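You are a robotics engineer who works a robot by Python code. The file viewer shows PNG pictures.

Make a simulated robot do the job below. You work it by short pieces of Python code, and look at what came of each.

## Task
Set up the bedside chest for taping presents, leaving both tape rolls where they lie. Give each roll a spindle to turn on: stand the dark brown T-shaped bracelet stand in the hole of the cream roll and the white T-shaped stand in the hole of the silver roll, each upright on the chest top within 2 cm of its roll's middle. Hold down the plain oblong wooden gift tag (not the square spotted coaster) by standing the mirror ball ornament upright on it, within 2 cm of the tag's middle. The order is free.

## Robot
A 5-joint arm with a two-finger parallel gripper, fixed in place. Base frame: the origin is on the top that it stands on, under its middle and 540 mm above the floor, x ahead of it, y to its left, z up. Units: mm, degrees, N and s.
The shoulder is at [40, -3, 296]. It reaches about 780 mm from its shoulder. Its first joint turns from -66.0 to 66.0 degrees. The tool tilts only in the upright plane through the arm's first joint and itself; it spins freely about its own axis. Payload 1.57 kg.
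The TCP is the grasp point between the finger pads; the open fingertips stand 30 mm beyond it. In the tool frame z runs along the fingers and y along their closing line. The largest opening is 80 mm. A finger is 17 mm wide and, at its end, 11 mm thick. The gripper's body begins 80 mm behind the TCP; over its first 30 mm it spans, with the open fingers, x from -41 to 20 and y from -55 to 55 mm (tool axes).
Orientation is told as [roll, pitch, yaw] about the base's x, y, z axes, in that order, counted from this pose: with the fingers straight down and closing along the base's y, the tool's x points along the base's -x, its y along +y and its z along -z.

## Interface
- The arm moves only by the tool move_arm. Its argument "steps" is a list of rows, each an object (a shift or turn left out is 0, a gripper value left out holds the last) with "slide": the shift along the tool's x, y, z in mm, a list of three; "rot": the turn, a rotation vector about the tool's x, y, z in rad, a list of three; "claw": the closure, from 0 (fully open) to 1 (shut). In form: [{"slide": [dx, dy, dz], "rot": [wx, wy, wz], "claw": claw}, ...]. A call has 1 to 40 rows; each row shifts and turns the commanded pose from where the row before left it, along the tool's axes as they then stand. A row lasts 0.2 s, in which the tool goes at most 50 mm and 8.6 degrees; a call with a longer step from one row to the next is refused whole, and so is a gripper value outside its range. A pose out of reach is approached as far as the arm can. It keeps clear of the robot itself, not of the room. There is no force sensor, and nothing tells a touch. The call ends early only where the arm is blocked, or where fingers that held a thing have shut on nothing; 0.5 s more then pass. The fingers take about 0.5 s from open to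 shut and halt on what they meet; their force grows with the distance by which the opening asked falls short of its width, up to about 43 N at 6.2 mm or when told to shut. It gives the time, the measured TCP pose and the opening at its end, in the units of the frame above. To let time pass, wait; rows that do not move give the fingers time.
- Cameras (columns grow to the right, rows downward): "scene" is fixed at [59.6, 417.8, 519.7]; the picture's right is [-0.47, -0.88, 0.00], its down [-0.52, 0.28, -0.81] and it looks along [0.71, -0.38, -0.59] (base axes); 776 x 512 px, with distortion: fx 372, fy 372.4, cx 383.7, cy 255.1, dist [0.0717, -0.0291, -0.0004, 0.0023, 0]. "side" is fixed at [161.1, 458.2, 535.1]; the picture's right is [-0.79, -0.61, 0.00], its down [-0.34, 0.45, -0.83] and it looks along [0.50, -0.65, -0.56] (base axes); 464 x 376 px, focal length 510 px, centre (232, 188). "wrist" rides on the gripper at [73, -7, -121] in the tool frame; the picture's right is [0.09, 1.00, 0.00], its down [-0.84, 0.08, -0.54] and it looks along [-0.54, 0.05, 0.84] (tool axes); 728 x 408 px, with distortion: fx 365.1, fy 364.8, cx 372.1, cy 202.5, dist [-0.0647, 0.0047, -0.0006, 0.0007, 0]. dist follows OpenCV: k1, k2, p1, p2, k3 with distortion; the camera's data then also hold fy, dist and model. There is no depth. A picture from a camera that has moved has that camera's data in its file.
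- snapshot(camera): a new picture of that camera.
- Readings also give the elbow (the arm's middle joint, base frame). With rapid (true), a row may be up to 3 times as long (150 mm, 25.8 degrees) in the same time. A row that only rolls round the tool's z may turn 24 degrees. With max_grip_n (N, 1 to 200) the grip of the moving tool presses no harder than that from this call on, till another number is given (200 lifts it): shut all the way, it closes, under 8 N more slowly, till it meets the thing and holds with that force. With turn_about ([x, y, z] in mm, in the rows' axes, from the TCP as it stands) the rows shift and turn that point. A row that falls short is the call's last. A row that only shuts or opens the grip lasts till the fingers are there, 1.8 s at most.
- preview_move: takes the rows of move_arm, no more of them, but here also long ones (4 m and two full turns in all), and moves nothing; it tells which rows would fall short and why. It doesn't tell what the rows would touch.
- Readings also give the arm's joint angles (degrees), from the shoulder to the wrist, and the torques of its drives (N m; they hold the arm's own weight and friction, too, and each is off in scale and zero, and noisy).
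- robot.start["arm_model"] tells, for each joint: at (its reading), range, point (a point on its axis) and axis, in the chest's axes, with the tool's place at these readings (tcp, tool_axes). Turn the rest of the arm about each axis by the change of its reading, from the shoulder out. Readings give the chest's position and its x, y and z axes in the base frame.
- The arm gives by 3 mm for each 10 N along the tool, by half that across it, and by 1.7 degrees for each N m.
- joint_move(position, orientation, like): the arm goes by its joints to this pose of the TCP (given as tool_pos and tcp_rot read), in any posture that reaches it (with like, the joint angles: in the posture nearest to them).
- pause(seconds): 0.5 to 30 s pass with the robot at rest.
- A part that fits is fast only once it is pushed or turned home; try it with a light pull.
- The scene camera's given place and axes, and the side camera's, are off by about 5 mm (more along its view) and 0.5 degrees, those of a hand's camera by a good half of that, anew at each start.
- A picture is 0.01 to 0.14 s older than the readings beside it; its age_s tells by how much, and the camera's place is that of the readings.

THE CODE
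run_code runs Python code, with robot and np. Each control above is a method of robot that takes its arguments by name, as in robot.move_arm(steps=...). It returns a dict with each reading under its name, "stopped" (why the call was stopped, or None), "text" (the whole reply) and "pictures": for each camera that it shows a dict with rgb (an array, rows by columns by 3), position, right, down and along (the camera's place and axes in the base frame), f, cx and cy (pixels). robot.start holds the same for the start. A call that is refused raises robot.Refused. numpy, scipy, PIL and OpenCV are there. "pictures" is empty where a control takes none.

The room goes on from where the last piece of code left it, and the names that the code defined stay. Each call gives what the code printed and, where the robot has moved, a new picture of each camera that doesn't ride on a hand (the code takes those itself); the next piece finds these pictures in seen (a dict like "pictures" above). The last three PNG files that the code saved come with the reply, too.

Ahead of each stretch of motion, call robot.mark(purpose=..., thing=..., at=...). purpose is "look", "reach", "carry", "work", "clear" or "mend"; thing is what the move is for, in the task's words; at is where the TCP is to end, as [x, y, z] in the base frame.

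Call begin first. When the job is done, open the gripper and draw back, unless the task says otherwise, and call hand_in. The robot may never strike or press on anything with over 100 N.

Request:
begin()

```text
The code runs in /workdir/runs/start0.
time_s: 0.0
tool_pos: [407.7, -25.9, 230.7]
tcp_rot: [0.1, -0.1, 0.0]
gripper_width: 80.0
joint angles: [3.7, 13.0, 0.0, 100.2, 0.0, 66.9, -3.7]
joint torques: [-0.2, -3.83, 0.03, -3.45, 0.0, 0.0, -0.07]
elbow: [120.0, -9.4, 542.4]
chest position: [-0.9, 0.1, 296.0]
chest axes: [[1.0, 0.0002, 0.0], [-0.0002, 1.0, 0.0], [0.0, 0.0, 1.0]]
at 0 s; pictures: scene, side
```

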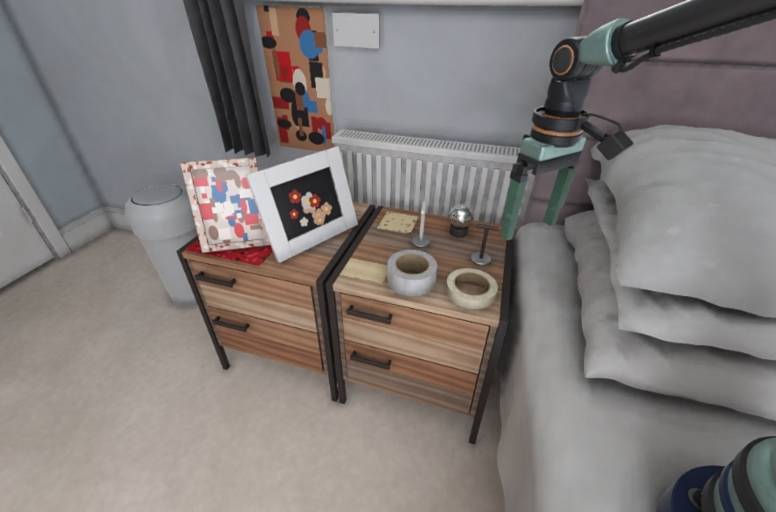

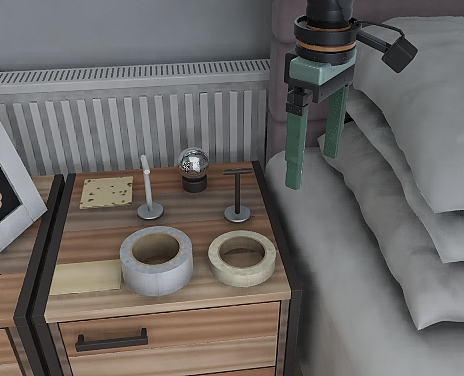

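```python
import numpy as np, cv2, json
from PIL import Image
print(robot.start.keys())
print(robot.start['arm_model'])
print(robot.start['text'])
P0={}
for c in ['scene','side','wrist']:
    r=robot.snapshot(camera=c)
    p=r['pictures'][c]; P0[c]=p
    print(c,{k:v for k,v in p.items() if k!='rgb'})
def crop(p,box,s,name):
    im=Image.fromarray(p['rgb'] if isinstance(p,dict) else p).crop(box)
    im=im.resize((im.width*s,im.height*s),Image.BICUBIC); im.save(name)
crop(P0['scene'],(320,180,530,330),6,'a.png')
crop(P0['side'],(30,130,310,320),5,'b.png')
crop(P0['wrist'],(0,0,728,408),2,'c.png')
```

```text
dict_keys(['stopped', 'text', 'time_s', 'tool_pos', 'tcp_rot', 'gripper_width', 'joint angles', 'joint torques', 'elbow', 'chest position', 'chest axes', 'pictures', 'arm_model'])
{'at': [3.67, 12.95, 0.0, 100.15, 0.0, 66.9, -3.68], 'range': [[-64.0, 64.0], [-84.0, 118.0], [0.0, 0.0], [2.0, 147.0], [0.0, 0.0], [-107.0, 124.0], [-172.0, 172.0]], 'point': [[0.0, 0.0, -106.0], [39.9, -2.6, 0.0], [57.2, -3.7, 75.3], [120.7, -7.7, 245.7], [218.9, -14.0, 229.7], [407.6, -26.1, 149.0], [407.6, -26.1, 89.0]], 'axis': [[0.0, 0.0, -1.0], [0.064, 0.998, 0.0], [0.0, 0.0, 0.0], [0.064, 0.998, 0.0], [0.0, 0.0, 0.0], [0.064, 0.998, 0.0], [0.0, 0.0, -1.0]], 'slides': [False, False, False, False, False, False, False], 'tcp': [407.6, -26.1, -66.0], 'tool_axes': [[-1.0, -0.0003, 0.0], [-0.0003, 1.0, 0.0], [0.0, 0.0, -1.0]]}
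time_s: 0.0
tool_pos: [407.7, -25.9, 230.7]
tcp_rot: [0.1, -0.1, 0.0]
gripper_width: 80.0
joint angles: [3.7, 13.0, 0.0, 100.2, 0.0, 66.9, -3.7]
joint torques: [-0.2, -3.83, 0.03, -3.45, 0.0, 0.0, -0.07]
elbow: [120.0, -9.4, 542.4]
chest position: [-0.9, 0.1, 296.0]
chest axes: [[1.0, 0.0002, 0.0], [-0.0002, 1.0, 0.0], [0.0, 0.0, 1.0]]
scene {'position': array([ 59.6, 417.8, 519.7]), 'right': array([-0.4682, -0.8836,  0.    ]), 'down': array([-0.5239,  0.2776, -0.8053]), 'along': array([ 0.7116, -0.377 , -0.5929]), 'f': 372.0, 'cx': 383.7, 'cy': 255.1, 'fy': 372.4, 'dist': array([ 0.0717, -0.0291, -0.0004,  0.0023,  0.    ]), 'model': 'radial', 'age_s': 0.027}
side {'position': array([161.1, 458.2, 535.1]), 'right': array([-0.7929, -0.6094,  0.    ]), 'down': array([-0.3438,  0.4473, -0.8257]), 'along': array([ 0.5032, -0.6546, -0.5642]), 'f': 510.2, 'cx': 232.0, 'cy': 188.0, 'age_s': 0.086}
wrist {'position': array([334.8, -32.8, 352.3]), 'right': array([-9.150e-02,  9.958e-01,  7.000e-04]), 'down': array([0.8362, 0.0765, 0.543 ]), 'along': array([ 0.5406,  0.0503, -0.8397]), 'f': 365.1, 'cx': 372.1, 'cy': 202.5, 'fy': 364.8, 'dist': array([-0.0647,  0.0047, -0.0006,  0.0007,  0.    ]), 'model': 'radial', 'age_s': 0.041}
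at 0 s; pictures: a.png, b.png, c.png
```

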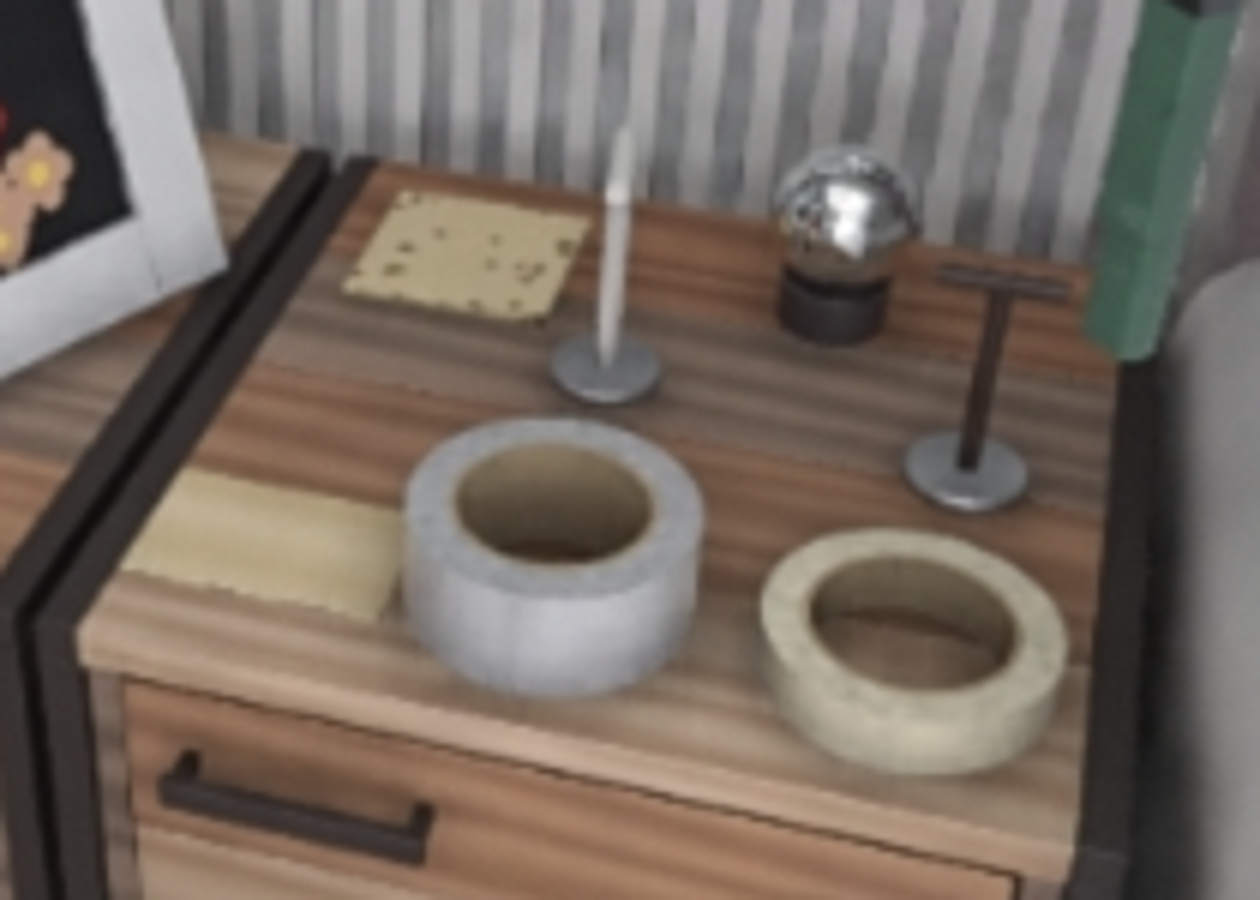

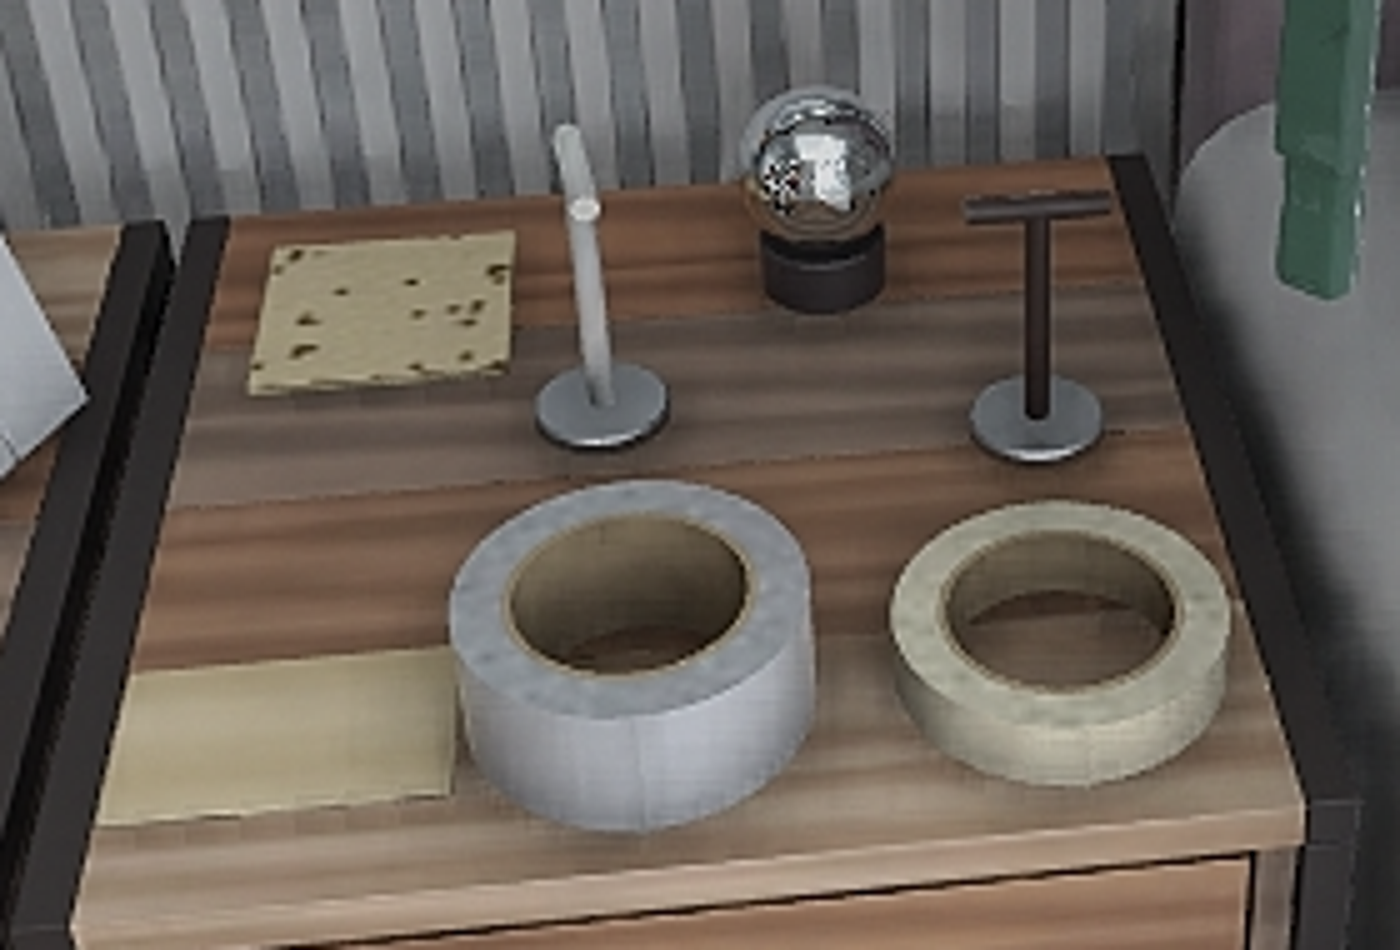

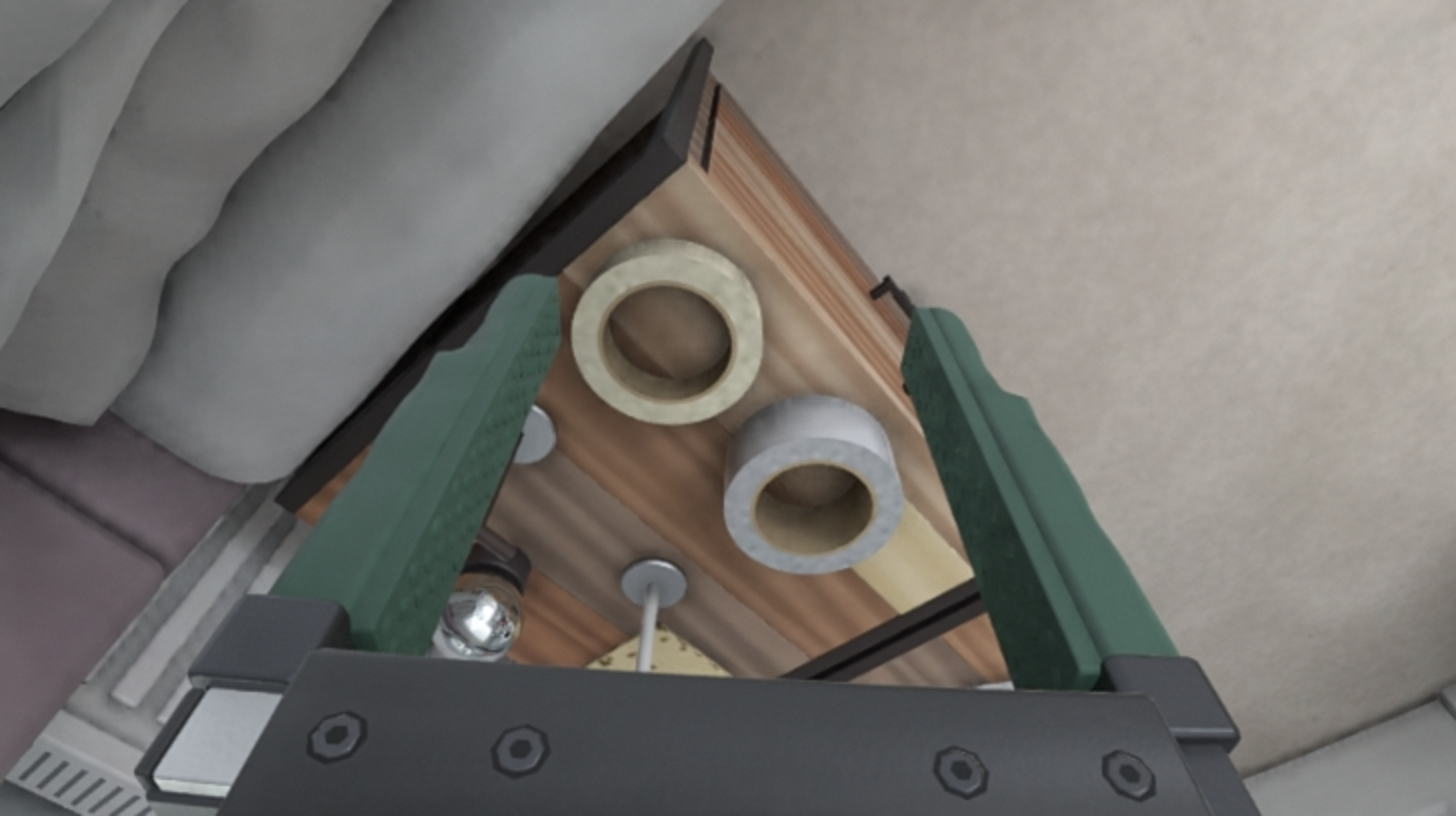

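```python
from scipy.optimize import least_squares
from scipy.spatial.transform import Rotation as Rot
def K(p): return np.array([[p['f'],0,p['cx']],[0,p.get('fy',p['f']),p['cy']],[0,0,1.]])
def D(p): return np.array(p.get('dist',np.zeros(5)),float)
def Rc(p): return np.array([p['right'],p['down'],p['along']])
def ray(p,uv):
    n=cv2.undistortPoints(np.array([[uv]],float),K(p),D(p))[0,0]
    d=Rc(p).T@np.array([n[0],n[1],1]); return np.array(p['position'],float),d/np.linalg.norm(d)
def proj(p,X):
    X=np.atleast_2d(np.array(X,float)); Xc=(X-p['position'])@Rc(p).T
    uv,_=cv2.projectPoints(Xc,np.zeros(3),np.zeros(3),K(p),D(p)); return uv[:,0]
def onz(p,uv,z):
    o,d=ray(p,uv); return o+d*(z-o[2])/d[2]
def tri(obs):
    A=np.zeros((3,3));b=np.zeros(3)
    for p,uv in obs:
        o,d=ray(p,uv);M=np.eye(3)-np.outer(d,d);A+=M;b+=M@o
    X=np.linalg.solve(A,b)
    return X.round(1),[ (proj(p,X)[0]-uv).round(1).tolist() for p,uv in obs]
sc=lambda u,v:(P0['scene'],np.array([320+u/6,180+v/6]))
sd=lambda u,v:(P0['side'],np.array([30+u/5,130+v/5]))
wr=lambda u,v:(P0['wrist'],np.array([u/2,v/2]))
pts={
'cream top':[sc(914,620),sd(1060,611),wr(667,340)],
'silver top':[sc(554,503),sd(630,594),wr(813,507)],
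'white base':[sc(606,367),sd(602,404),wr(654,584)],
'brown base':[sc(966,468),sd(1037,415)],
'ball':[sc(847,213),sd(819,163),wr(476,620)],
'brown barL':[sc(938,274),sd(966,211)],
'brown barR':[sc(1070,291),sd(1110,203)],
'white bar near':[sc(618,194),sd(585,209)],
'white bar far':[sc(626,133),sd(566,135)],
'corner FR':[sc(1075,845),sd(1303,800),wr(690,163)],
'corner FL':[sc(79,630),sd(76,925)],
'corner BR':[sd(1106,157),wr(296,514)],
'corner BL':[sc(378,162),sd(231,217)],
'tag BL':[sc(186,467),sd(130,675),wr(901,614)],
'tag FL':[sc(122,567),sd(99,825)],
'tag FR':[sc(378,618),sd(449,793)],
'coaster FR':[sc(546,322),sd(508,372),wr(664,627)],
'coaster FL':[sc(343,291),sd(249,393)],
'coaster BL':[sc(403,192),sd(274,246)],
'coaster BR':[sc(592,217),sd(516,231)],
}
for k,v in pts.items(): print(k,*tri(v))
```

```text
cream top [538.4 -60.7 -33.3] [[-1.1, -1.1], [0.2, 0.3], [-0.7, -2.2]]
silver top [636.7  39.2  -8. ] [[-1.0, -1.2], [0.2, -0.1], [-0.4, -2.7]]
white base [758.1 -64.2 -48.6] [[-1.0, -1.5], [0.2, -0.2], [-0.2, -3.3]]
brown base [ 640.6 -182.3  -73. ] [[0.3, -0.5], [-0.2, 0.8]]
ball [ 751.3 -185.5    2.7] [[-1.2, -1.8], [0.3, -0.3], [0.1, -4.3]]
brown barL [ 666.7 -171.6   16.8] [[0.4, -0.8], [-0.3, 1.1]]
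brown barR [ 620.6 -200.1   24.7] [[0.3, -0.5], [-0.2, 0.8]]
white bar near [770.  -76.1  27.8] [[0.1, -0.2], [-0.1, 0.3]]
white bar far [ 809.  -105.    31.8] [[0.0, -0.1], [-0.1, 0.2]]
corner FR [438.5 -54.4 -56.2] [[-1.2, -1.8], [-0.3, 1.2], [-1.3, -3.4]]
corner FL [717.1 207.  -69.7] [[0.1, -0.1], [-0.1, 0.2]]
corner BR [ 718.2 -333.4  -51.2] [[-0.8, -1.2], [0.4, -2.1]]
corner BL [1024.4  -91.4  -84. ] [[0.2, -0.3], [-0.2, 0.6]]
tag BL [778.8 135.4 -50.9] [[-1.2, -1.0], [0.6, -0.9], [-0.3, -2.7]]
tag FL [751.9 174.5 -74.9] [[0.0, -0.1], [-0.1, 0.1]]
tag FR [674.8  93.9 -77.2] [[-0.0, 0.0], [-0.0, -0.0]]
coaster FR [797.9 -54.6 -43.4] [[-1.5, -1.7], [0.5, -1.1], [0.0, -4.7]]
coaster FL [907.7  -9.4 -79.8] [[0.0, -0.1], [-0.1, 0.1]]
coaster BL [998.7 -93.3 -90.4] [[0.2, -0.4], [-0.2, 0.6]]
coaster BR [ 909.2 -157.3  -78.6] [[0.0, -0.1], [-0.1, 0.1]]
at 0 s; pictures: none, as the robot has not moved
```

```python
def avg(c,n=6):
    ims=[]
    for i in range(n):
        p=robot.snapshot(camera=c)['pictures'][c]; ims.append(p['rgb'].astype(float))
    p=dict(p); p['rgb']=np.mean(ims,0).round().astype(np.uint8); return p
for c in P0: P0[c]=avg(c)
crop(P0['scene'],(480,20,660,250),5,'a.png')
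crop(P0['side'],(260,0,440,200),6,'b.png')
crop(P0['wrist'],(200,60,520,350),4,'c.png')
```

```text
at 0 s; pictures: a.png, b.png, c.png
```

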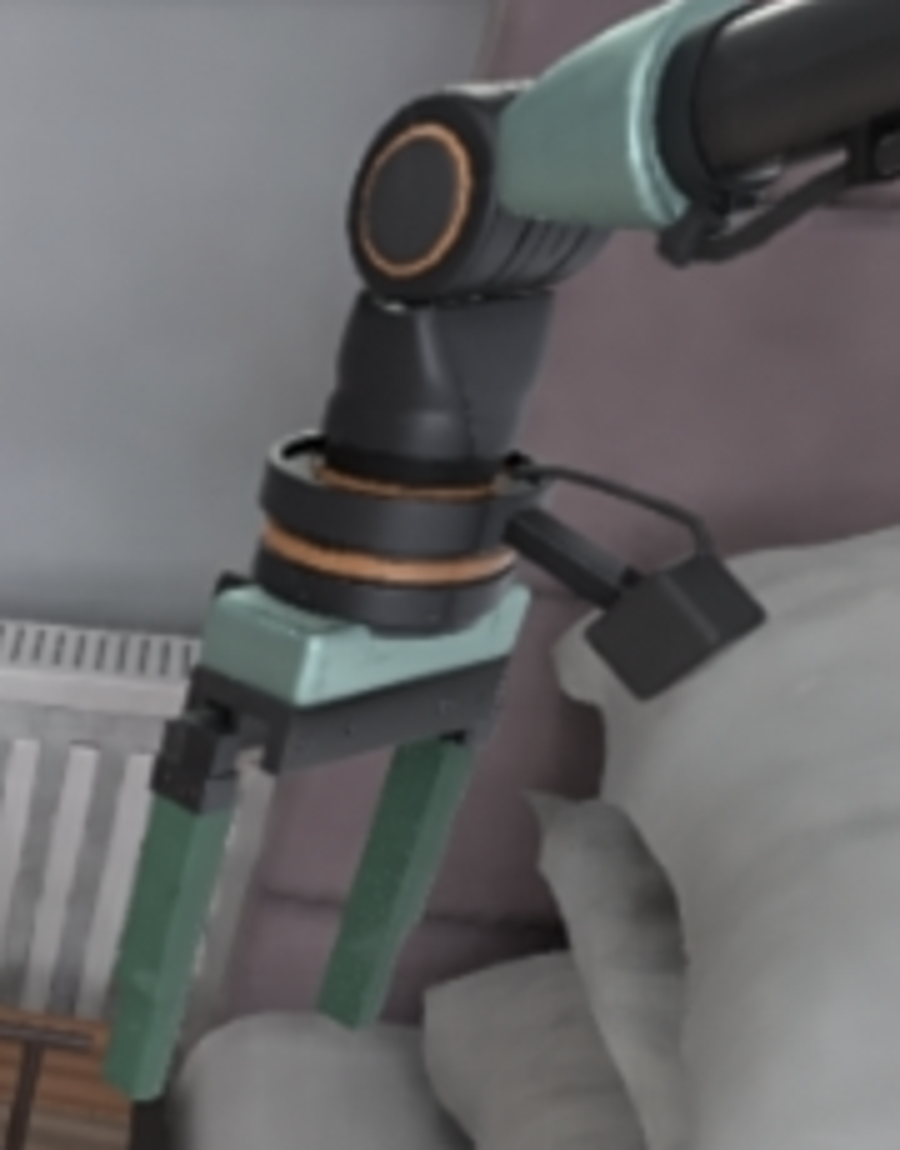

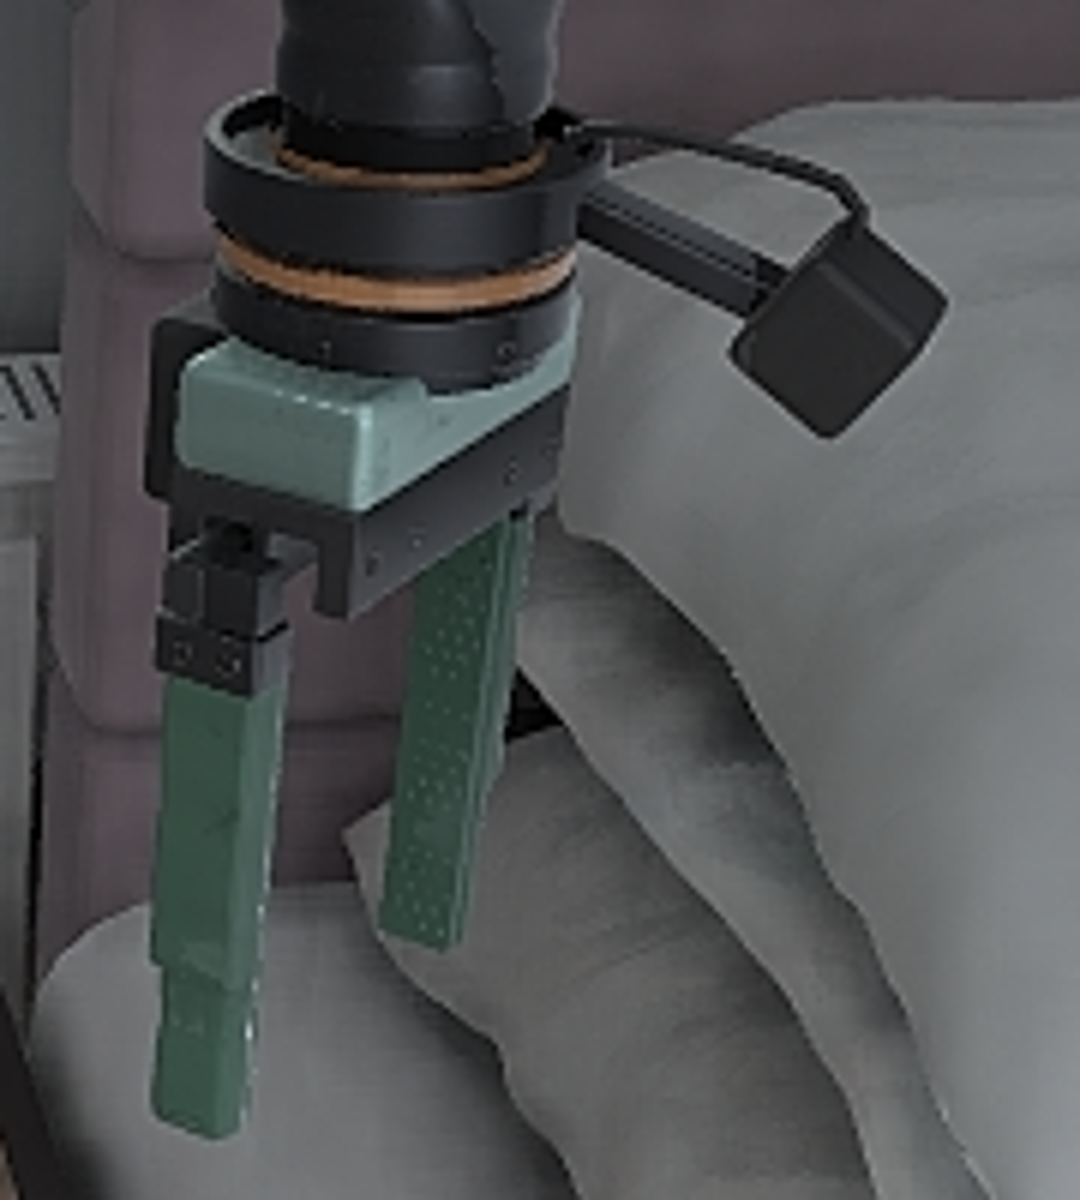

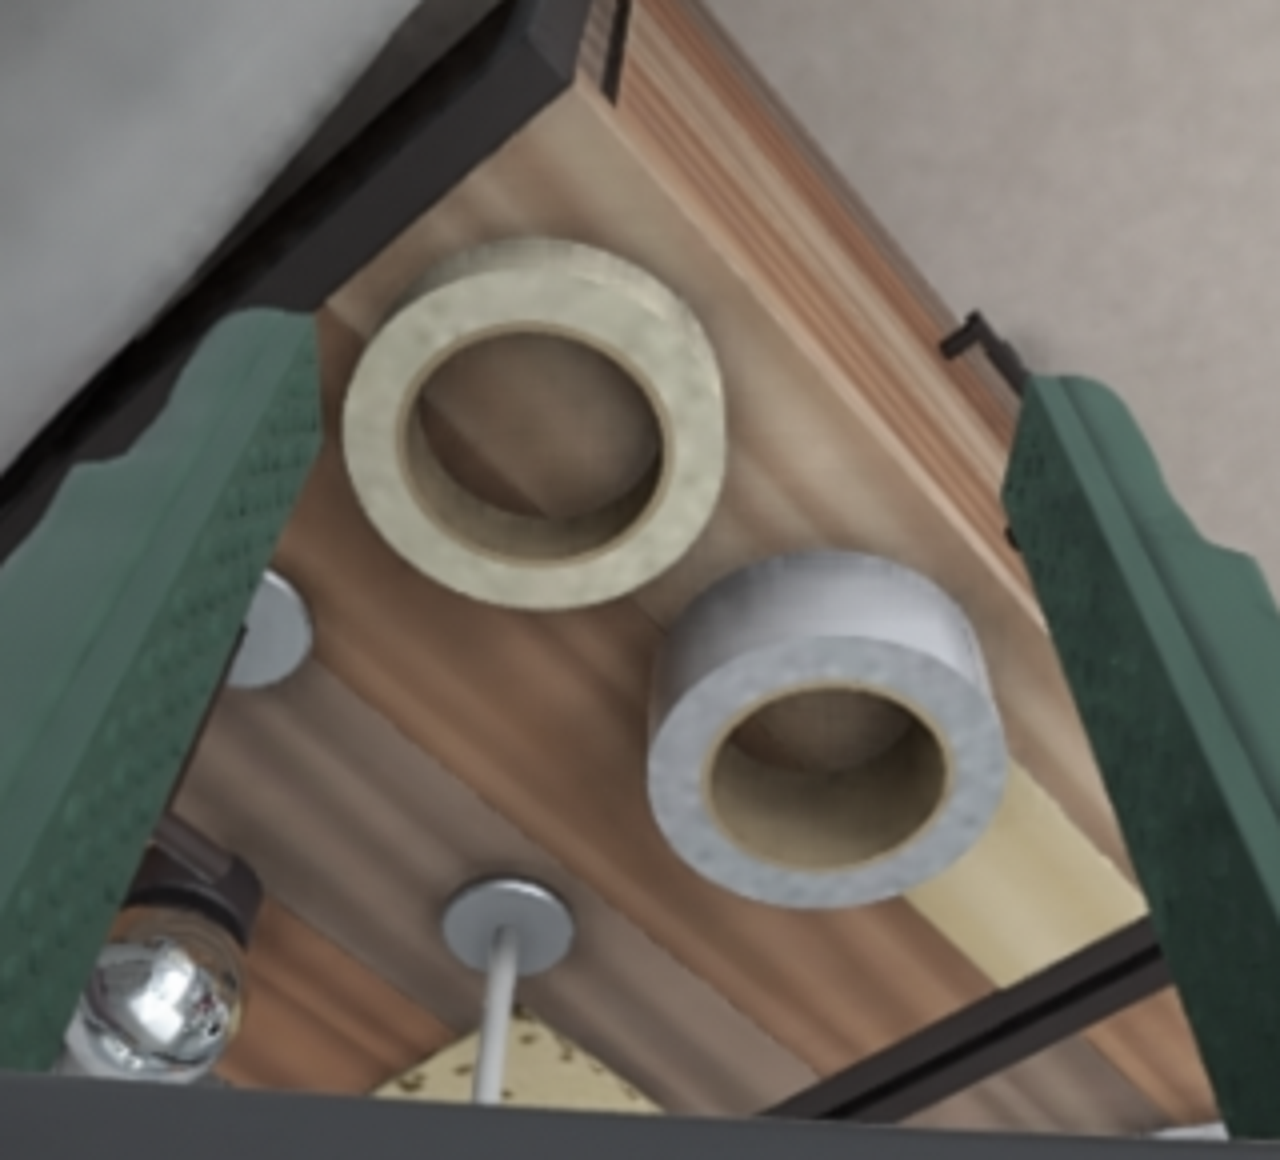

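```python
R0=np.diag([-1.,1,-1])
def toolR(rpy): return Rot.from_euler('xyz',rpy,degrees=True).as_matrix()@R0
S=robot.start
for c in P0: P0[c]['cam']=c; P0[c]['T']=(np.array(S['tool_pos']),toolR(S['tcp_rot']))
sc=lambda u,v:(P0['scene'],np.array([320+u/6,180+v/6]))
sd=lambda u,v:(P0['side'],np.array([30+u/5,130+v/5]))
w4=lambda u,v:(P0['wrist'],np.array([200+u/4,60+v/4]))
sc2=lambda u,v:(P0['scene'],np.array([480+u/5,20+v/5]))
sd2=lambda u,v:(P0['side'],np.array([260+u/6,v/6]))
# name: (obs, height above table or None)
PT={
'cream':([sc(914,621),sd(1060,611),w4(535,443)],None),
'silver':([sc(554,502),sd(630,592),w4(828,779)],None),
'wbase':([sc(606,367),sd(602,404),w4(508,929)],4),
'bbase':([sc(966,468),sd(1037,415),w4(247,628)],4),
'ball':([sc(847,213),sd(819,163),w4(155,997)],None),
'bbarL':([sc(938,274),sd(966,211),w4(222,875)],None),
'FR':([sc(1075,845),sd(1303,800),w4(577,82)],0),
'FL':([sc(79,630),sd(76,925)],0),
'BR':([sd(1106,157),(P0['wrist'],np.array([148,257.]))],0),
'BL':([sc(378,162),sd(231,217)],0),
'tagBL':([sc(186,467),sd(130,675),w4(1003,988)],2),
'tagFL':([sc(122,567),sd(99,825)],2),
'tagFR':([sc(378,618),sd(449,793)],2),
'coFR':([sc(546,322),sd(508,372),w4(523,1005)],3),
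'coFL':([sc(343,291),sd(249,393)],3),
'coBL':([sc(403,192),sd(274,246)],3),
'coBR':([sc(592,217),sd(516,231)],3),
}
TP=[([8.5,-40,30],w4(316,316)),([-8.5,-40,30],w4(322,440)),([8.5,40,30],w4(1030,378)),([-8.5,40,30],w4(1001,497)),
([-8.5,-40,30],sd2(381,930)),([8.5,-40,30],sd2(445,951)),([-8.5,-40,30],sc2(319,1008)),([8.5,-40,30],sc2(357,1030))]
CI={'scene':0,'side':1,'wrist':2}
def corr(p,E):
    e=E[CI[p['cam']]]; q=dict(p); R=Rc(p)
    q['position']=np.array(p['position'])+R.T@e[:3]
    R2=Rot.from_rotvec(np.radians(e[3:])).as_matrix()@R
    q['right'],q['down'],q['along']=R2; return q
SIG=np.array([[3,3,6,.35,.35,.35],[3,3,6,.35,.35,.35],[2,2,3,.25,.25,.25]])
def bundle():
    names=list(PT); X0=np.array([tri(PT[n][0])[0] for n in names])
    def f(x):
        E=x[:18].reshape(3,6); zt=x[18]; X=x[19:].reshape(-1,3); r=[(E/SIG).ravel()]
        for n,Xi in zip(names,X):
            for p,uv in PT[n][0]: r.append((proj(corr(p,E),Xi)[0]-uv)/0.5)
            if PT[n][1] is not None: r.append([(Xi[2]-zt-PT[n][1])/0.7])
        for t,(p,uv) in TP: r.append((proj(corr(p,E),p['T'][0]+p['T'][1]@t)[0]-uv)/1.0)
        return np.concatenate(r)
    s=least_squares(f,np.r_[np.zeros(18),-52,X0.ravel()],loss='soft_l1')
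    C=np.sqrt(np.diag(np.linalg.inv(s.jac.T@s.jac)))
    E=s.x[:18].reshape(3,6); print(E.round(2),'zt',s.x[18].round(1),C[18].round(1),'cost',s.cost)
    out={}
    for i,n in enumerate(names):
        X=s.x[19+3*i:22+3*i]; out[n]=X
        print(n,X.round(1),C[19+3*i:22+3*i].round(1),'r',np.hypot(*X[:2]).round(0),[(proj(corr(p,E),X)[0]-uv).round(1).tolist() for p,uv in PT[n][0]])
    print([(proj(corr(p,E),p['T'][0]+p['T'][1]@t)[0]-uv).round(1).tolist() for t,(p,uv) in TP])
    return E,s.x[18],out
E,ZT,OB=bundle()
```

```text
[[-1.27 -3.57  0.19 -0.2   0.17  0.41]
 [ 1.03 -1.81  0.19 -0.08  0.13 -0.03]
 [ 1.7  -2.68  0.12  0.14 -0.13 -0.15]] zt -45.2 3.0 cost 20.86071955312095
cream [535.9 -55.9 -24. ] [2.  1.2 2.8] r 539.0 [[0.1, 0.5], [0.4, 0.1], [0.0, 0.6]]
silver [ 6.348e+02  4.210e+01 -4.000e-01] [2.6 1.2 2.6] r 636.0 [[0.1, 0.2], [-0.0, -0.0], [0.0, 0.1]]
wbase [755.8 -60.5 -41.3] [3.8 1.8 3. ] r 758.0 [[0.1, -0.1], [-0.0, -0.2], [0.1, -0.1]]
bbase [ 620.9 -151.4  -40.6] [2.9 2.8 3.1] r 639.0 [[-0.6, 0.1], [-1.1, 0.5], [-1.4, -0.3]]
ball [ 748.1 -179.8    9.5] [4.2 2.7 3.2] r 769.0 [[0.0, 0.2], [0.1, 0.2], [-0.0, 0.3]]
bbarL [ 639.  -135.3   52.8] [2.9 1.8 2.7] r 653.0 [[-0.0, -1.0], [-0.4, -0.3], [0.0, -0.8]]
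FR [436.7 -50.1 -45.3] [1.3 1.2 2.9] r 440.0 [[0.2, -0.3], [0.3, 0.3], [0.1, 0.3]]
FL [698.9 215.2 -45.2] [3.6 2.1 3. ] r 731.0 [[0.3, -0.0], [-0.1, 0.1]]
BR [ 713.3 -326.7  -45.2] [3.8 3.8 3.1] r 785.0 [[-0.1, -0.0], [-0.0, -0.0]]
BL [978.  -61.  -45.2] [6.  2.8 3. ] r 980.0 [[0.4, -0.2], [-0.2, 0.2]]
tagBL [775.9 137.9 -43.7] [4.  1.9 3.1] r 788.0 [[-0.2, 0.0], [0.3, -0.7], [0.4, 0.0]]
tagFL [725.4 187.1 -43.2] [3.8 2.  3. ] r 749.0 [[-0.0, -0.1], [0.0, 0.0]]
tagFR [650.2 111.5 -43.3] [3.1 1.7 3. ] r 660.0 [[-0.3, 0.2], [0.1, -0.2]]
coFR [800.1 -54.  -42.2] [4.2 1.9 3. ] r 802.0 [[-0.4, 0.3], [0.1, -0.2], [-0.1, -0.1]]
coFL [868.1  16.  -42.2] [5.  2.2 3. ] r 868.0 [[0.0, 0.1], [-0.0, -0.0]]
coBL [941.3 -55.2 -42.2] [5.8 2.7 3. ] r 943.0 [[0.1, -0.5], [0.0, 0.3]]
coBR [ 871.6 -125.   -42.2] [5.1 2.8 3. ] r 880.0 [[0.1, 0.3], [-0.1, -0.2]]
[[0.2, -1.2], [0.3, 1.6], [0.0, -2.0], [-0.4, 0.6], [-0.6, -0.5], [0.5, 0.2], [-0.5, -0.7], [0.1, -0.3]]
at 0 s; pictures: none, as the robot has not moved
```

```python
from PIL import ImageDraw
C0={c:corr(P0[c],E) for c in P0}
def zon(p,uv,xy):
    o,d=ray(p,uv); t=((np.array(xy)-o[:2])@d[:2])/(d[:2]@d[:2]); return (o+t*d)
s=C0['side']; U=lambda u,v:sd(u,v)[1]
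def wid(a,b,X): 
    return np.linalg.norm(U(*a)-U(*b))/s['f']*((X-s['position'])@s['along'])
print('cream out',np.linalg.norm(onz(s,U(890,620),-24)-onz(s,U(1231,610),-24)),'in',np.linalg.norm(onz(s,U(946,612),-24)-onz(s,U(1175,612),-24)))
print('silver out',np.linalg.norm(onz(s,U(449,610),0)-onz(s,U(811,585),0)),'in',np.linalg.norm(onz(s,U(510,602),0)-onz(s,U(750,585),0)))
print('wbase',wid((535,410),(670,400),OB['wbase']),'bbase',wid((971,417),(1103,413),OB['bbase']))
print('ball',wid((743,165),(895,161),OB['ball']),'ballbase',wid((762,270),(886,268),OB['ball']-[0,0,40]))
print('wpost',wid((577,300),(605,298),OB['wbase']+[0,0,45]),'bpost',wid((1025,320),(1050,320),OB['bbase']+[0,0,45]))
print('brown bar mid',zon(s,U(1038,207),OB['bbase'][:2]))
print('white bar mid',zon(s,U(575,172),OB['wbase'][:2]))
for z in (50,53,56):
    a,b=onz(s,U(585,209),z),onz(s,U(566,136),z); print('white',z,a.round(),b.round(),((a+b)/2).round(1),np.linalg.norm(a-b),np.degrees(np.arctan2(*(b-a)[1::-1])))
    a,b=onz(s,U(966,211),z),onz(s,U(1110,203),z); print('brown',z,a.round(),b.round(),((a+b)/2).round(1),np.linalg.norm(a-b),np.degrees(np.arctan2(*(a-b)[1::-1])))
def circ(c,r,z,n=60):
    t=np.linspace(0,2*np.pi,n+1); return np.c_[c[0]+r*np.cos(t),c[1]+r*np.sin(t),np.full(n+1,z)]
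def overlay(p,box,sf,lines,name):
    im=Image.fromarray(p['rgb']).crop(box); im=im.resize((im.width*sf,im.height*sf),Image.BICUBIC); d=ImageDraw.Draw(im)
    for L in lines:
        uv=(proj(p,L)-box[:2])*sf
        if len(uv)==1: d.ellipse([*(uv[0]-3),*(uv[0]+3)],outline=(255,0,0))
        else: d.line([tuple(x) for x in uv],fill=(255,0,0),width=1)
    im.save(name)
def sph(p,c,r):
    d=np.array(c)-p['position']; d/=np.linalg.norm(d); a=np.cross(d,[0,0,1]);a/=np.linalg.norm(a);b=np.cross(d,a);t=np.linspace(0,2*np.pi,40)[:,None]
    return np.array(c)+r*(np.cos(t)*a+np.sin(t)*b)
def lines(p):
    return [circ(OB['cream'],54,-24),circ(OB['cream'],37,-24),circ(OB['cream'],54,ZT),circ(OB['silver'],57,0),circ(OB['silver'],38,0),circ(OB['silver'],57,ZT),
    circ(OB['wbase'],25,-41),circ(OB['bbase'],24,-41),circ(OB['ball'],25,ZT),sph(p,OB['ball'],30)]
overlay(C0['side'],(30,130,310,320),5,lines(C0['side']),'b.png')
overlay(C0['wrist'],(200,60,520,350),4,lines(C0['wrist']),'c.png')
```

```text
cream out 112.27721077428731 in 75.38980347501837
silver out 114.1175157913494 in 75.80093602093244
wbase 51.16163563661879 bbase 49.43688865680874
ball 60.18224368897463 ballbase 50.180268850833684
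wpost 10.3304749448687 bpost 9.110458797278705
brown bar mid [ 619.42673326 -152.55546683   52.65527452]
white bar mid [755.95657764 -60.30561103  61.11309718]
white 50 [749. -57.  50.] [791. -88.  50.] [769.9 -72.6  50. ] 52.526885955655544 -36.85780546717638
brown 50 [ 641. -138.   50.] [ 603. -174.   50.] [ 621.9 -155.9   50. ] 51.527904246901684 43.39215847557886
white 53 [745. -54.  53.] [787. -85.  53.] [766.2 -69.3  53. ] 52.202971812207394 -36.857805467176334
brown 53 [ 638. -135.   53.] [ 600. -170.   53.] [ 619.1 -152.2   53. ] 51.21015045921472 43.392158475578746
white 56 [742. -51.  56.] [783. -82.  56.] [762.4 -66.1  56. ] 51.87905766875932 -36.8578054671764
brown 56 [ 635. -131.   56.] [ 598. -166.   56.] [ 616.2 -148.4   56. ] 50.89239667152783 43.392158475578725
at 0 s; pictures: b.png, c.png
```

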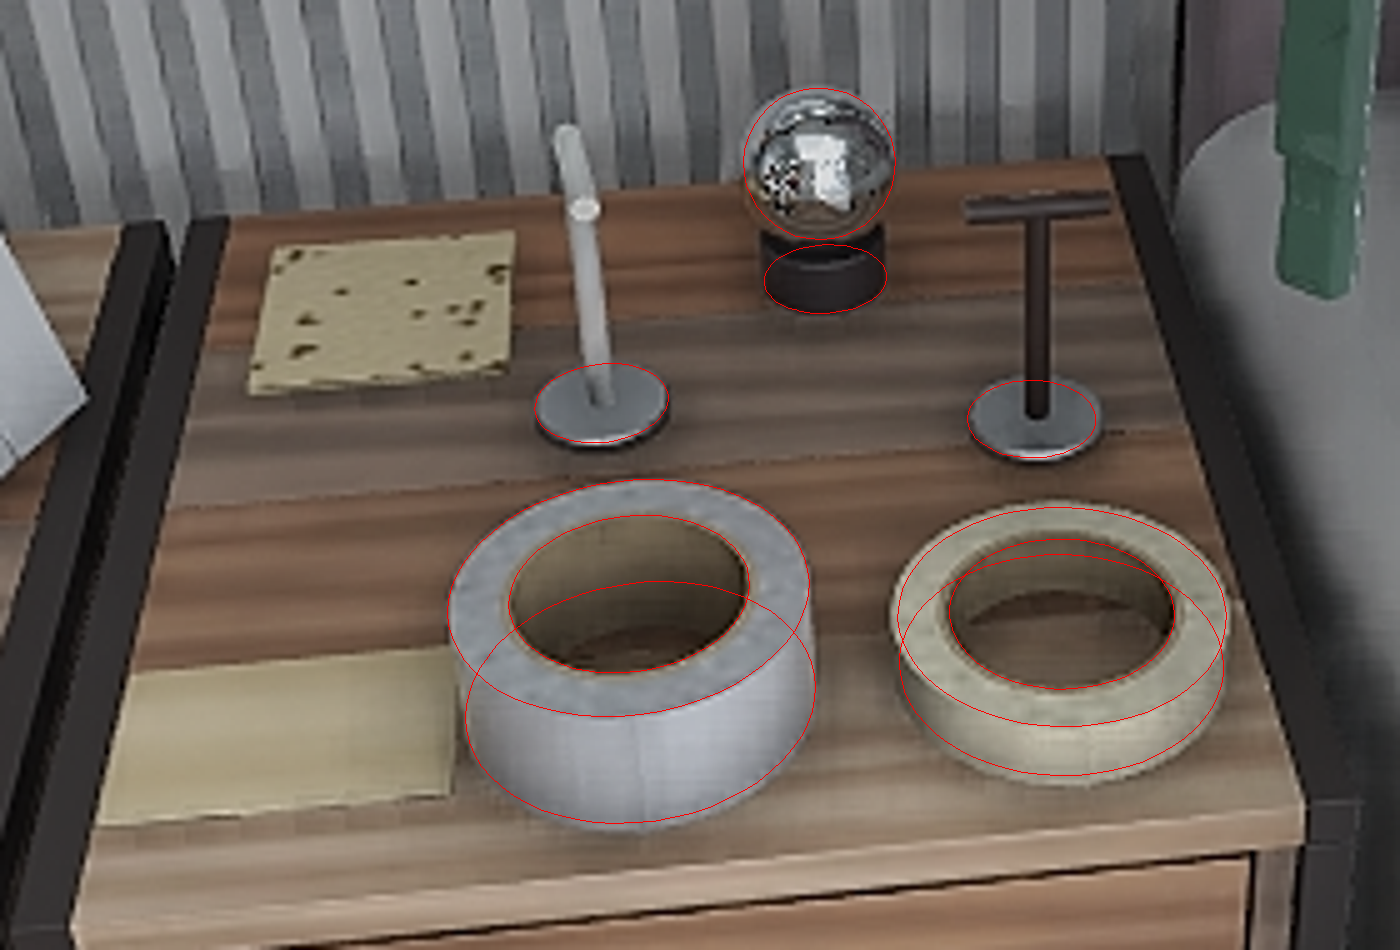

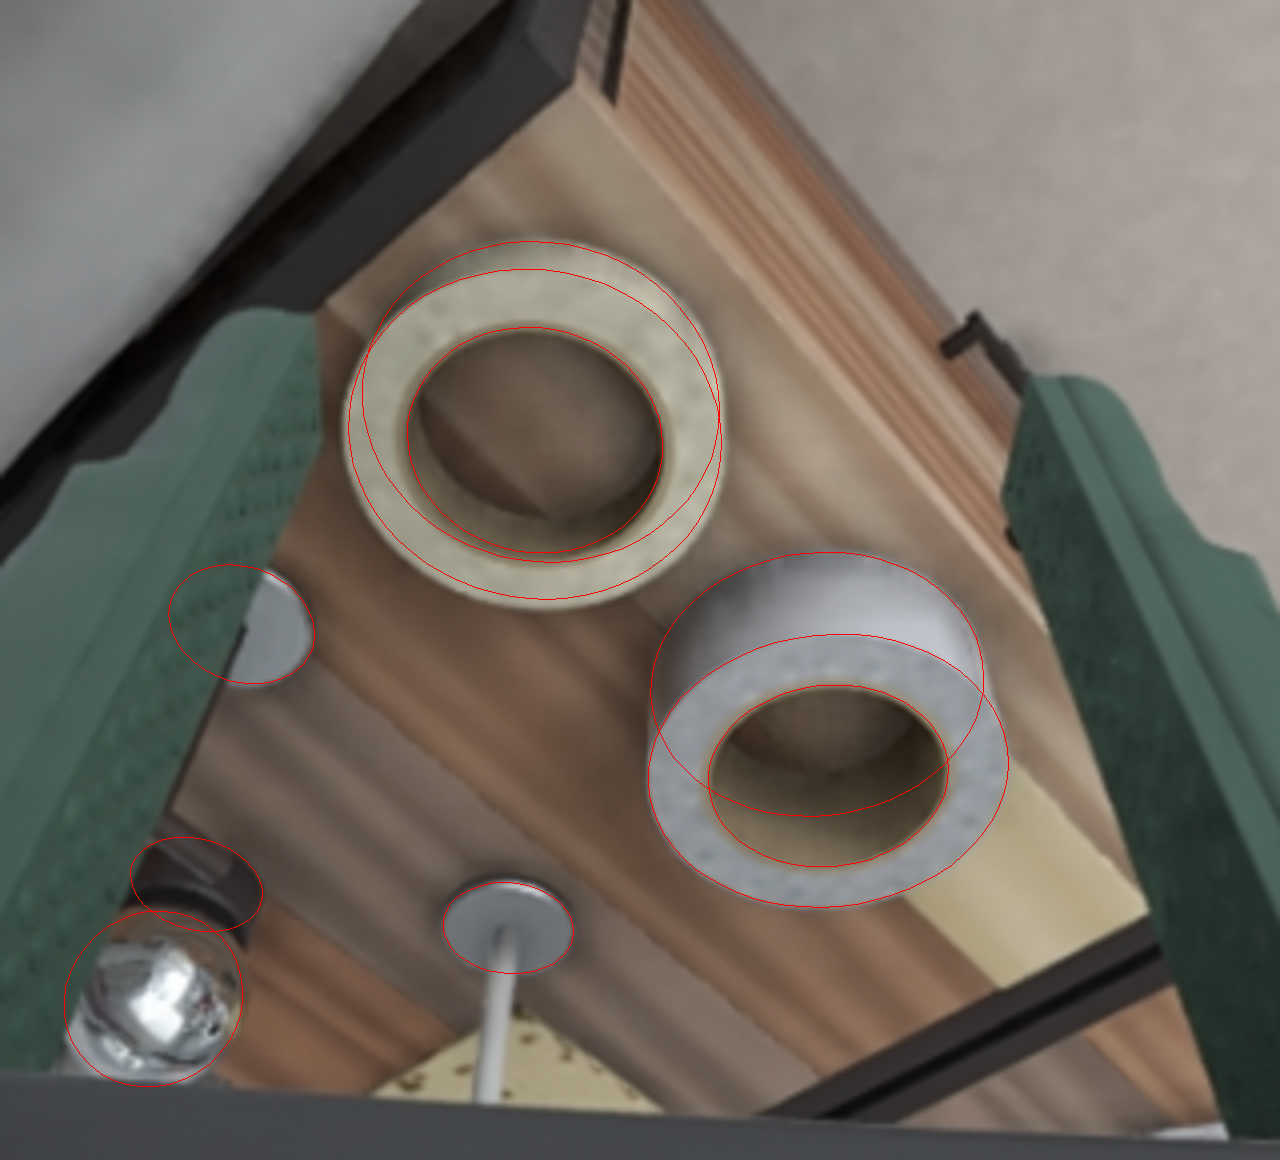

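```python
def Rq(az,th,ps=0): return Rot.from_euler('z',az,degrees=True).as_matrix()@Rot.from_euler('y',-th,degrees=True).as_matrix()@R0@Rot.from_euler('z',ps,degrees=True).as_matrix()
def pose(q):
    az,r,z,th,ps=q; a=np.radians(az); return np.array([r*np.cos(a),r*np.sin(a),z]),Rq(az,th,ps)
def qat(G,th,ahead,dz=0):
    t=np.radians(th); return np.array([np.degrees(np.arctan2(G[1],G[0])),np.hypot(G[0],G[1])-ahead*np.sin(t),G[2]+ahead*np.cos(t)+dz,th,0.])
def qof(st):
    p=np.array(st['tool_pos']);R=toolR(st['tcp_rot']);az=np.degrees(np.arctan2(p[1],p[0]))
    zt=Rot.from_euler('z',-az,degrees=True).apply(R[:,2]); th=np.degrees(np.arctan2(zt[0],-zt[2]))
    M=Rq(az,th).T@R; return np.array([az,np.hypot(p[0],p[1]),p[2],th,np.degrees(np.arctan2(M[1,0],M[0,0]))])
def rows_from(qs,claws=None):
    out=[]
    for i in range(1,len(qs)):
        p0,Ra=pose(qs[i-1]);p1,Rb=pose(qs[i])
        d={'slide':(Ra.T@(p1-p0)).tolist(),'rot':Rot.from_matrix(Ra.T@Rb).as_rotvec().tolist()}
        if claws is not None and claws[i-1] is not None: d['claw']=float(claws[i-1])
        out.append(d)
    return out
def path(way,v=30,w=6,blend=25,acc=10,vend=None):
    """polyline in (az,r,z,th,ps) with rounded corners; v mm/row, w deg/row, acc mm/row^2"""
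    way=[np.array(q,float) for q in way]
    def dist(a,b):
        pa,Ra=pose(a);pb,Rb=pose(b); return max(np.linalg.norm(pa-pb),np.degrees(Rot.from_matrix(Ra.T@Rb).magnitude())*v/w)
    bl=blend if hasattr(blend,'__len__') else [blend]*(len(way)-2)
    pts=[way[0]]
    for i in range(1,len(way)-1):
        a,b,c=way[i-1:i+2]
        s=b+(a-b)*min(bl[i-1]/dist(a,b),0.5 if i>1 else 0.9); e=b+(c-b)*min(bl[i-1]/dist(b,c),0.5 if i<len(way)-2 else 0.9)
        l=pts[-1]; pts+=[l+(s-l)*t for t in np.linspace(0,1,30)[1:]]
        pts+=[(1-t)**2*s+2*t*(1-t)*b+t*t*e for t in np.linspace(0,1,20)[1:]]
    l=pts[-1]; pts+=[l+(way[-1]-l)*t for t in np.linspace(0,1,30)[1:]]
    pts=np.array(pts); s=np.r_[0,np.cumsum([dist(a,b)+1e-9 for a,b in zip(pts,pts[1:])])]
    ss=np.linspace(0,s[-1],2001); sm=(ss[1:]+ss[:-1])/2
    vv=np.minimum(v,np.minimum(np.sqrt(2*acc*sm),np.sqrt(2*(vend or acc)*(s[-1]-sm))))
    t=np.r_[0,np.cumsum(np.diff(ss)/vv)]; n=int(np.ceil(t[-1]))
    si=np.interp(np.linspace(0,t[-1],n+1),t,ss)
    return np.array([np.interp(si,s,pts[:,k]) for k in range(5)]).T
ST=robot.start
def go(qs,claws=None,**kw):
    global ST
    ST=robot.move_arm(steps=rows_from(qs,claws),**kw); print(ST['text']); print('q',qof(ST).round(2),'aim',qs[-1].round(2)); return ST
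Gb=np.array([619.5,-152.5,3]);Gw=np.array([756,-60.5,20]);Gm=OB['ball'].copy();TAG=(OB['tagBL']+OB['tagFR'])/2
q0=qof(ST);print(q0,TAG)
for nm,q in [('brown',qat(Gb,45,15)),('cream',qat([536,-56,3],45,15)),('ball62',qat(Gm,62,17)),('ball62up',qat(Gm,62,17,60)),('ball62_12',qat(Gm,62,12)),('ball66_10',qat(Gm,66,10)),('white',qat(Gw,58,10)),('white60_3',qat(Gw,60,3))]:
    print(nm,q.round(1),robot.preview_move(steps=rows_from(path([q0,q])))['text'])
# camera housing in tool axes
Tp,TR=P0['side']['T']
for uv,y in [((730,352),5),((828,440),5),((948,305),-20),((915,350),5),((845,218),-10),((865,205),-7),((845,180),-7),((606,150),0),((205,150),0)]:
    o,d=ray(C0['side'],sd2(*uv)[1]);o=TR.T@(o-Tp);d=TR.T@d;print(uv,(o+d*(y-o[1])/d[1]).round())
```

```text
[-3.63495031e+00  4.08521848e+02  2.30700000e+02  9.34588962e-02
 -3.63494479e+00] [713.01194401 124.67236585 -43.49229874]
brown [-13.8 627.4  13.6  45.    0. ] every row is in reach
cream [ -6.  528.3  13.6  45.    0. ] every row is in reach
ball62 [-13.5 754.4  17.4  62.    0. ] every row is in reach
ball62up [-13.5 754.4  77.4  62.    0. ] every row is in reach
ball62_12 [-13.5 758.9  15.1  62.    0. ] every row is in reach
ball66_10 [-13.5 760.3  13.5  66.    0. ] every row is in reach
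white [ -4.6 749.9  25.3  58.    0. ] every row is in reach
white60_3 [ -4.6 755.8  21.5  60.    0. ] every row is in reach
(730, 352) [  65.    5. -127.]
(828, 440) [  84.    5. -117.]
(948, 305) [  91.  -20. -134.]
(915, 350) [  95.    5. -134.]
(845, 218) [  74.  -10. -147.]
(865, 205) [  78.   -7. -151.]
(845, 180) [  74.   -7. -154.]
(606, 150) [  36.    0. -154.]
(205, 150) [ -41.   -0. -140.]
at 0 s; pictures: scene, side
```

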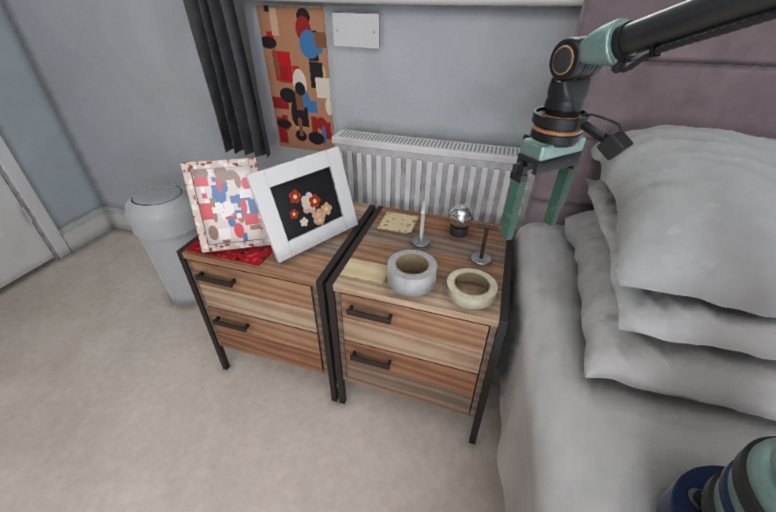

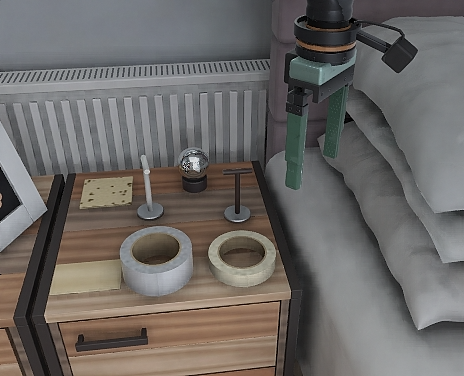

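```python
qpre=qat(Gb,45,68)
robot.mark(purpose='reach',thing='dark brown T-shaped bracelet stand',at=pose(qat(Gb,45,15))[0].round(1).tolist())
qs=path([qof(ST),qpre],v=35,w=6.5,acc=12)
n=len(qs)-1
go(qs,claws=np.linspace(0,0.45,n+1)[1:])
def shots(n=4):
    P={}
    for c in ['scene','side','wrist']:
        p=avg(c,n); p['cam']=c; p['T']=(np.array(ST['tool_pos']),toolR(ST['tcp_rot'])); P[c]=p
    return P
P1=shots()
def fing(p,w):
    Tp,TR=p['T'];L=[]
    for s in(-1,1):
        y=s*w/2; L.append(Tp+np.array([[8.5,y,-20],[8.5,y,30],[-8.5,y,30],[-8.5,y,-20]])@TR.T)
    return L
def post(c,z): return np.array([[c[0],c[1],ZT],[c[0],c[1],z]])
w=corr(P1['wrist'],E); s=corr(P1['side'],E)
overlay(w,(0,0,728,408),2,[circ(Gb,25,-41),post(Gb,53),circ(Gw,25.5,-41),post(Gw,61),sph(w,Gm,30),circ(Gm,25,ZT)]+fing(w,ST['gripper_width']),'c.png')
overlay(s,(100,60,400,310),4,lines(s)+fing(s,ST['gripper_width']),'b.png')
```

```text
time_s: 2.6
tool_pos: [572.4, -140.6, 49.5]
tcp_rot: [0.1, -44.8, -13.9]
gripper_width: 44.1
joint angles: [13.7, 50.2, 0.0, 96.6, 0.0, -11.6, 0.1]
joint torques: [0.16, -5.85, 0.03, -2.85, -0.03, -0.74, -0.12]
elbow: [246.3, -63.0, 441.5]
joints allow a turn about the tool's z of: [170.0, -170.0]
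chest position: [-0.9, 0.1, 296.0]
chest axes: [[1.0, 0.0, 0.0], [0.0, 1.0, 0.0], [0.0, 0.0, 1.0]]
q [-1.3800e+01  5.8942e+02  4.9500e+01  4.4800e+01  7.0000e-02] aim [-13.83 589.91  51.08  45.     0.  ]
at 3 s; pictures: scene, side, c.png, b.png
```

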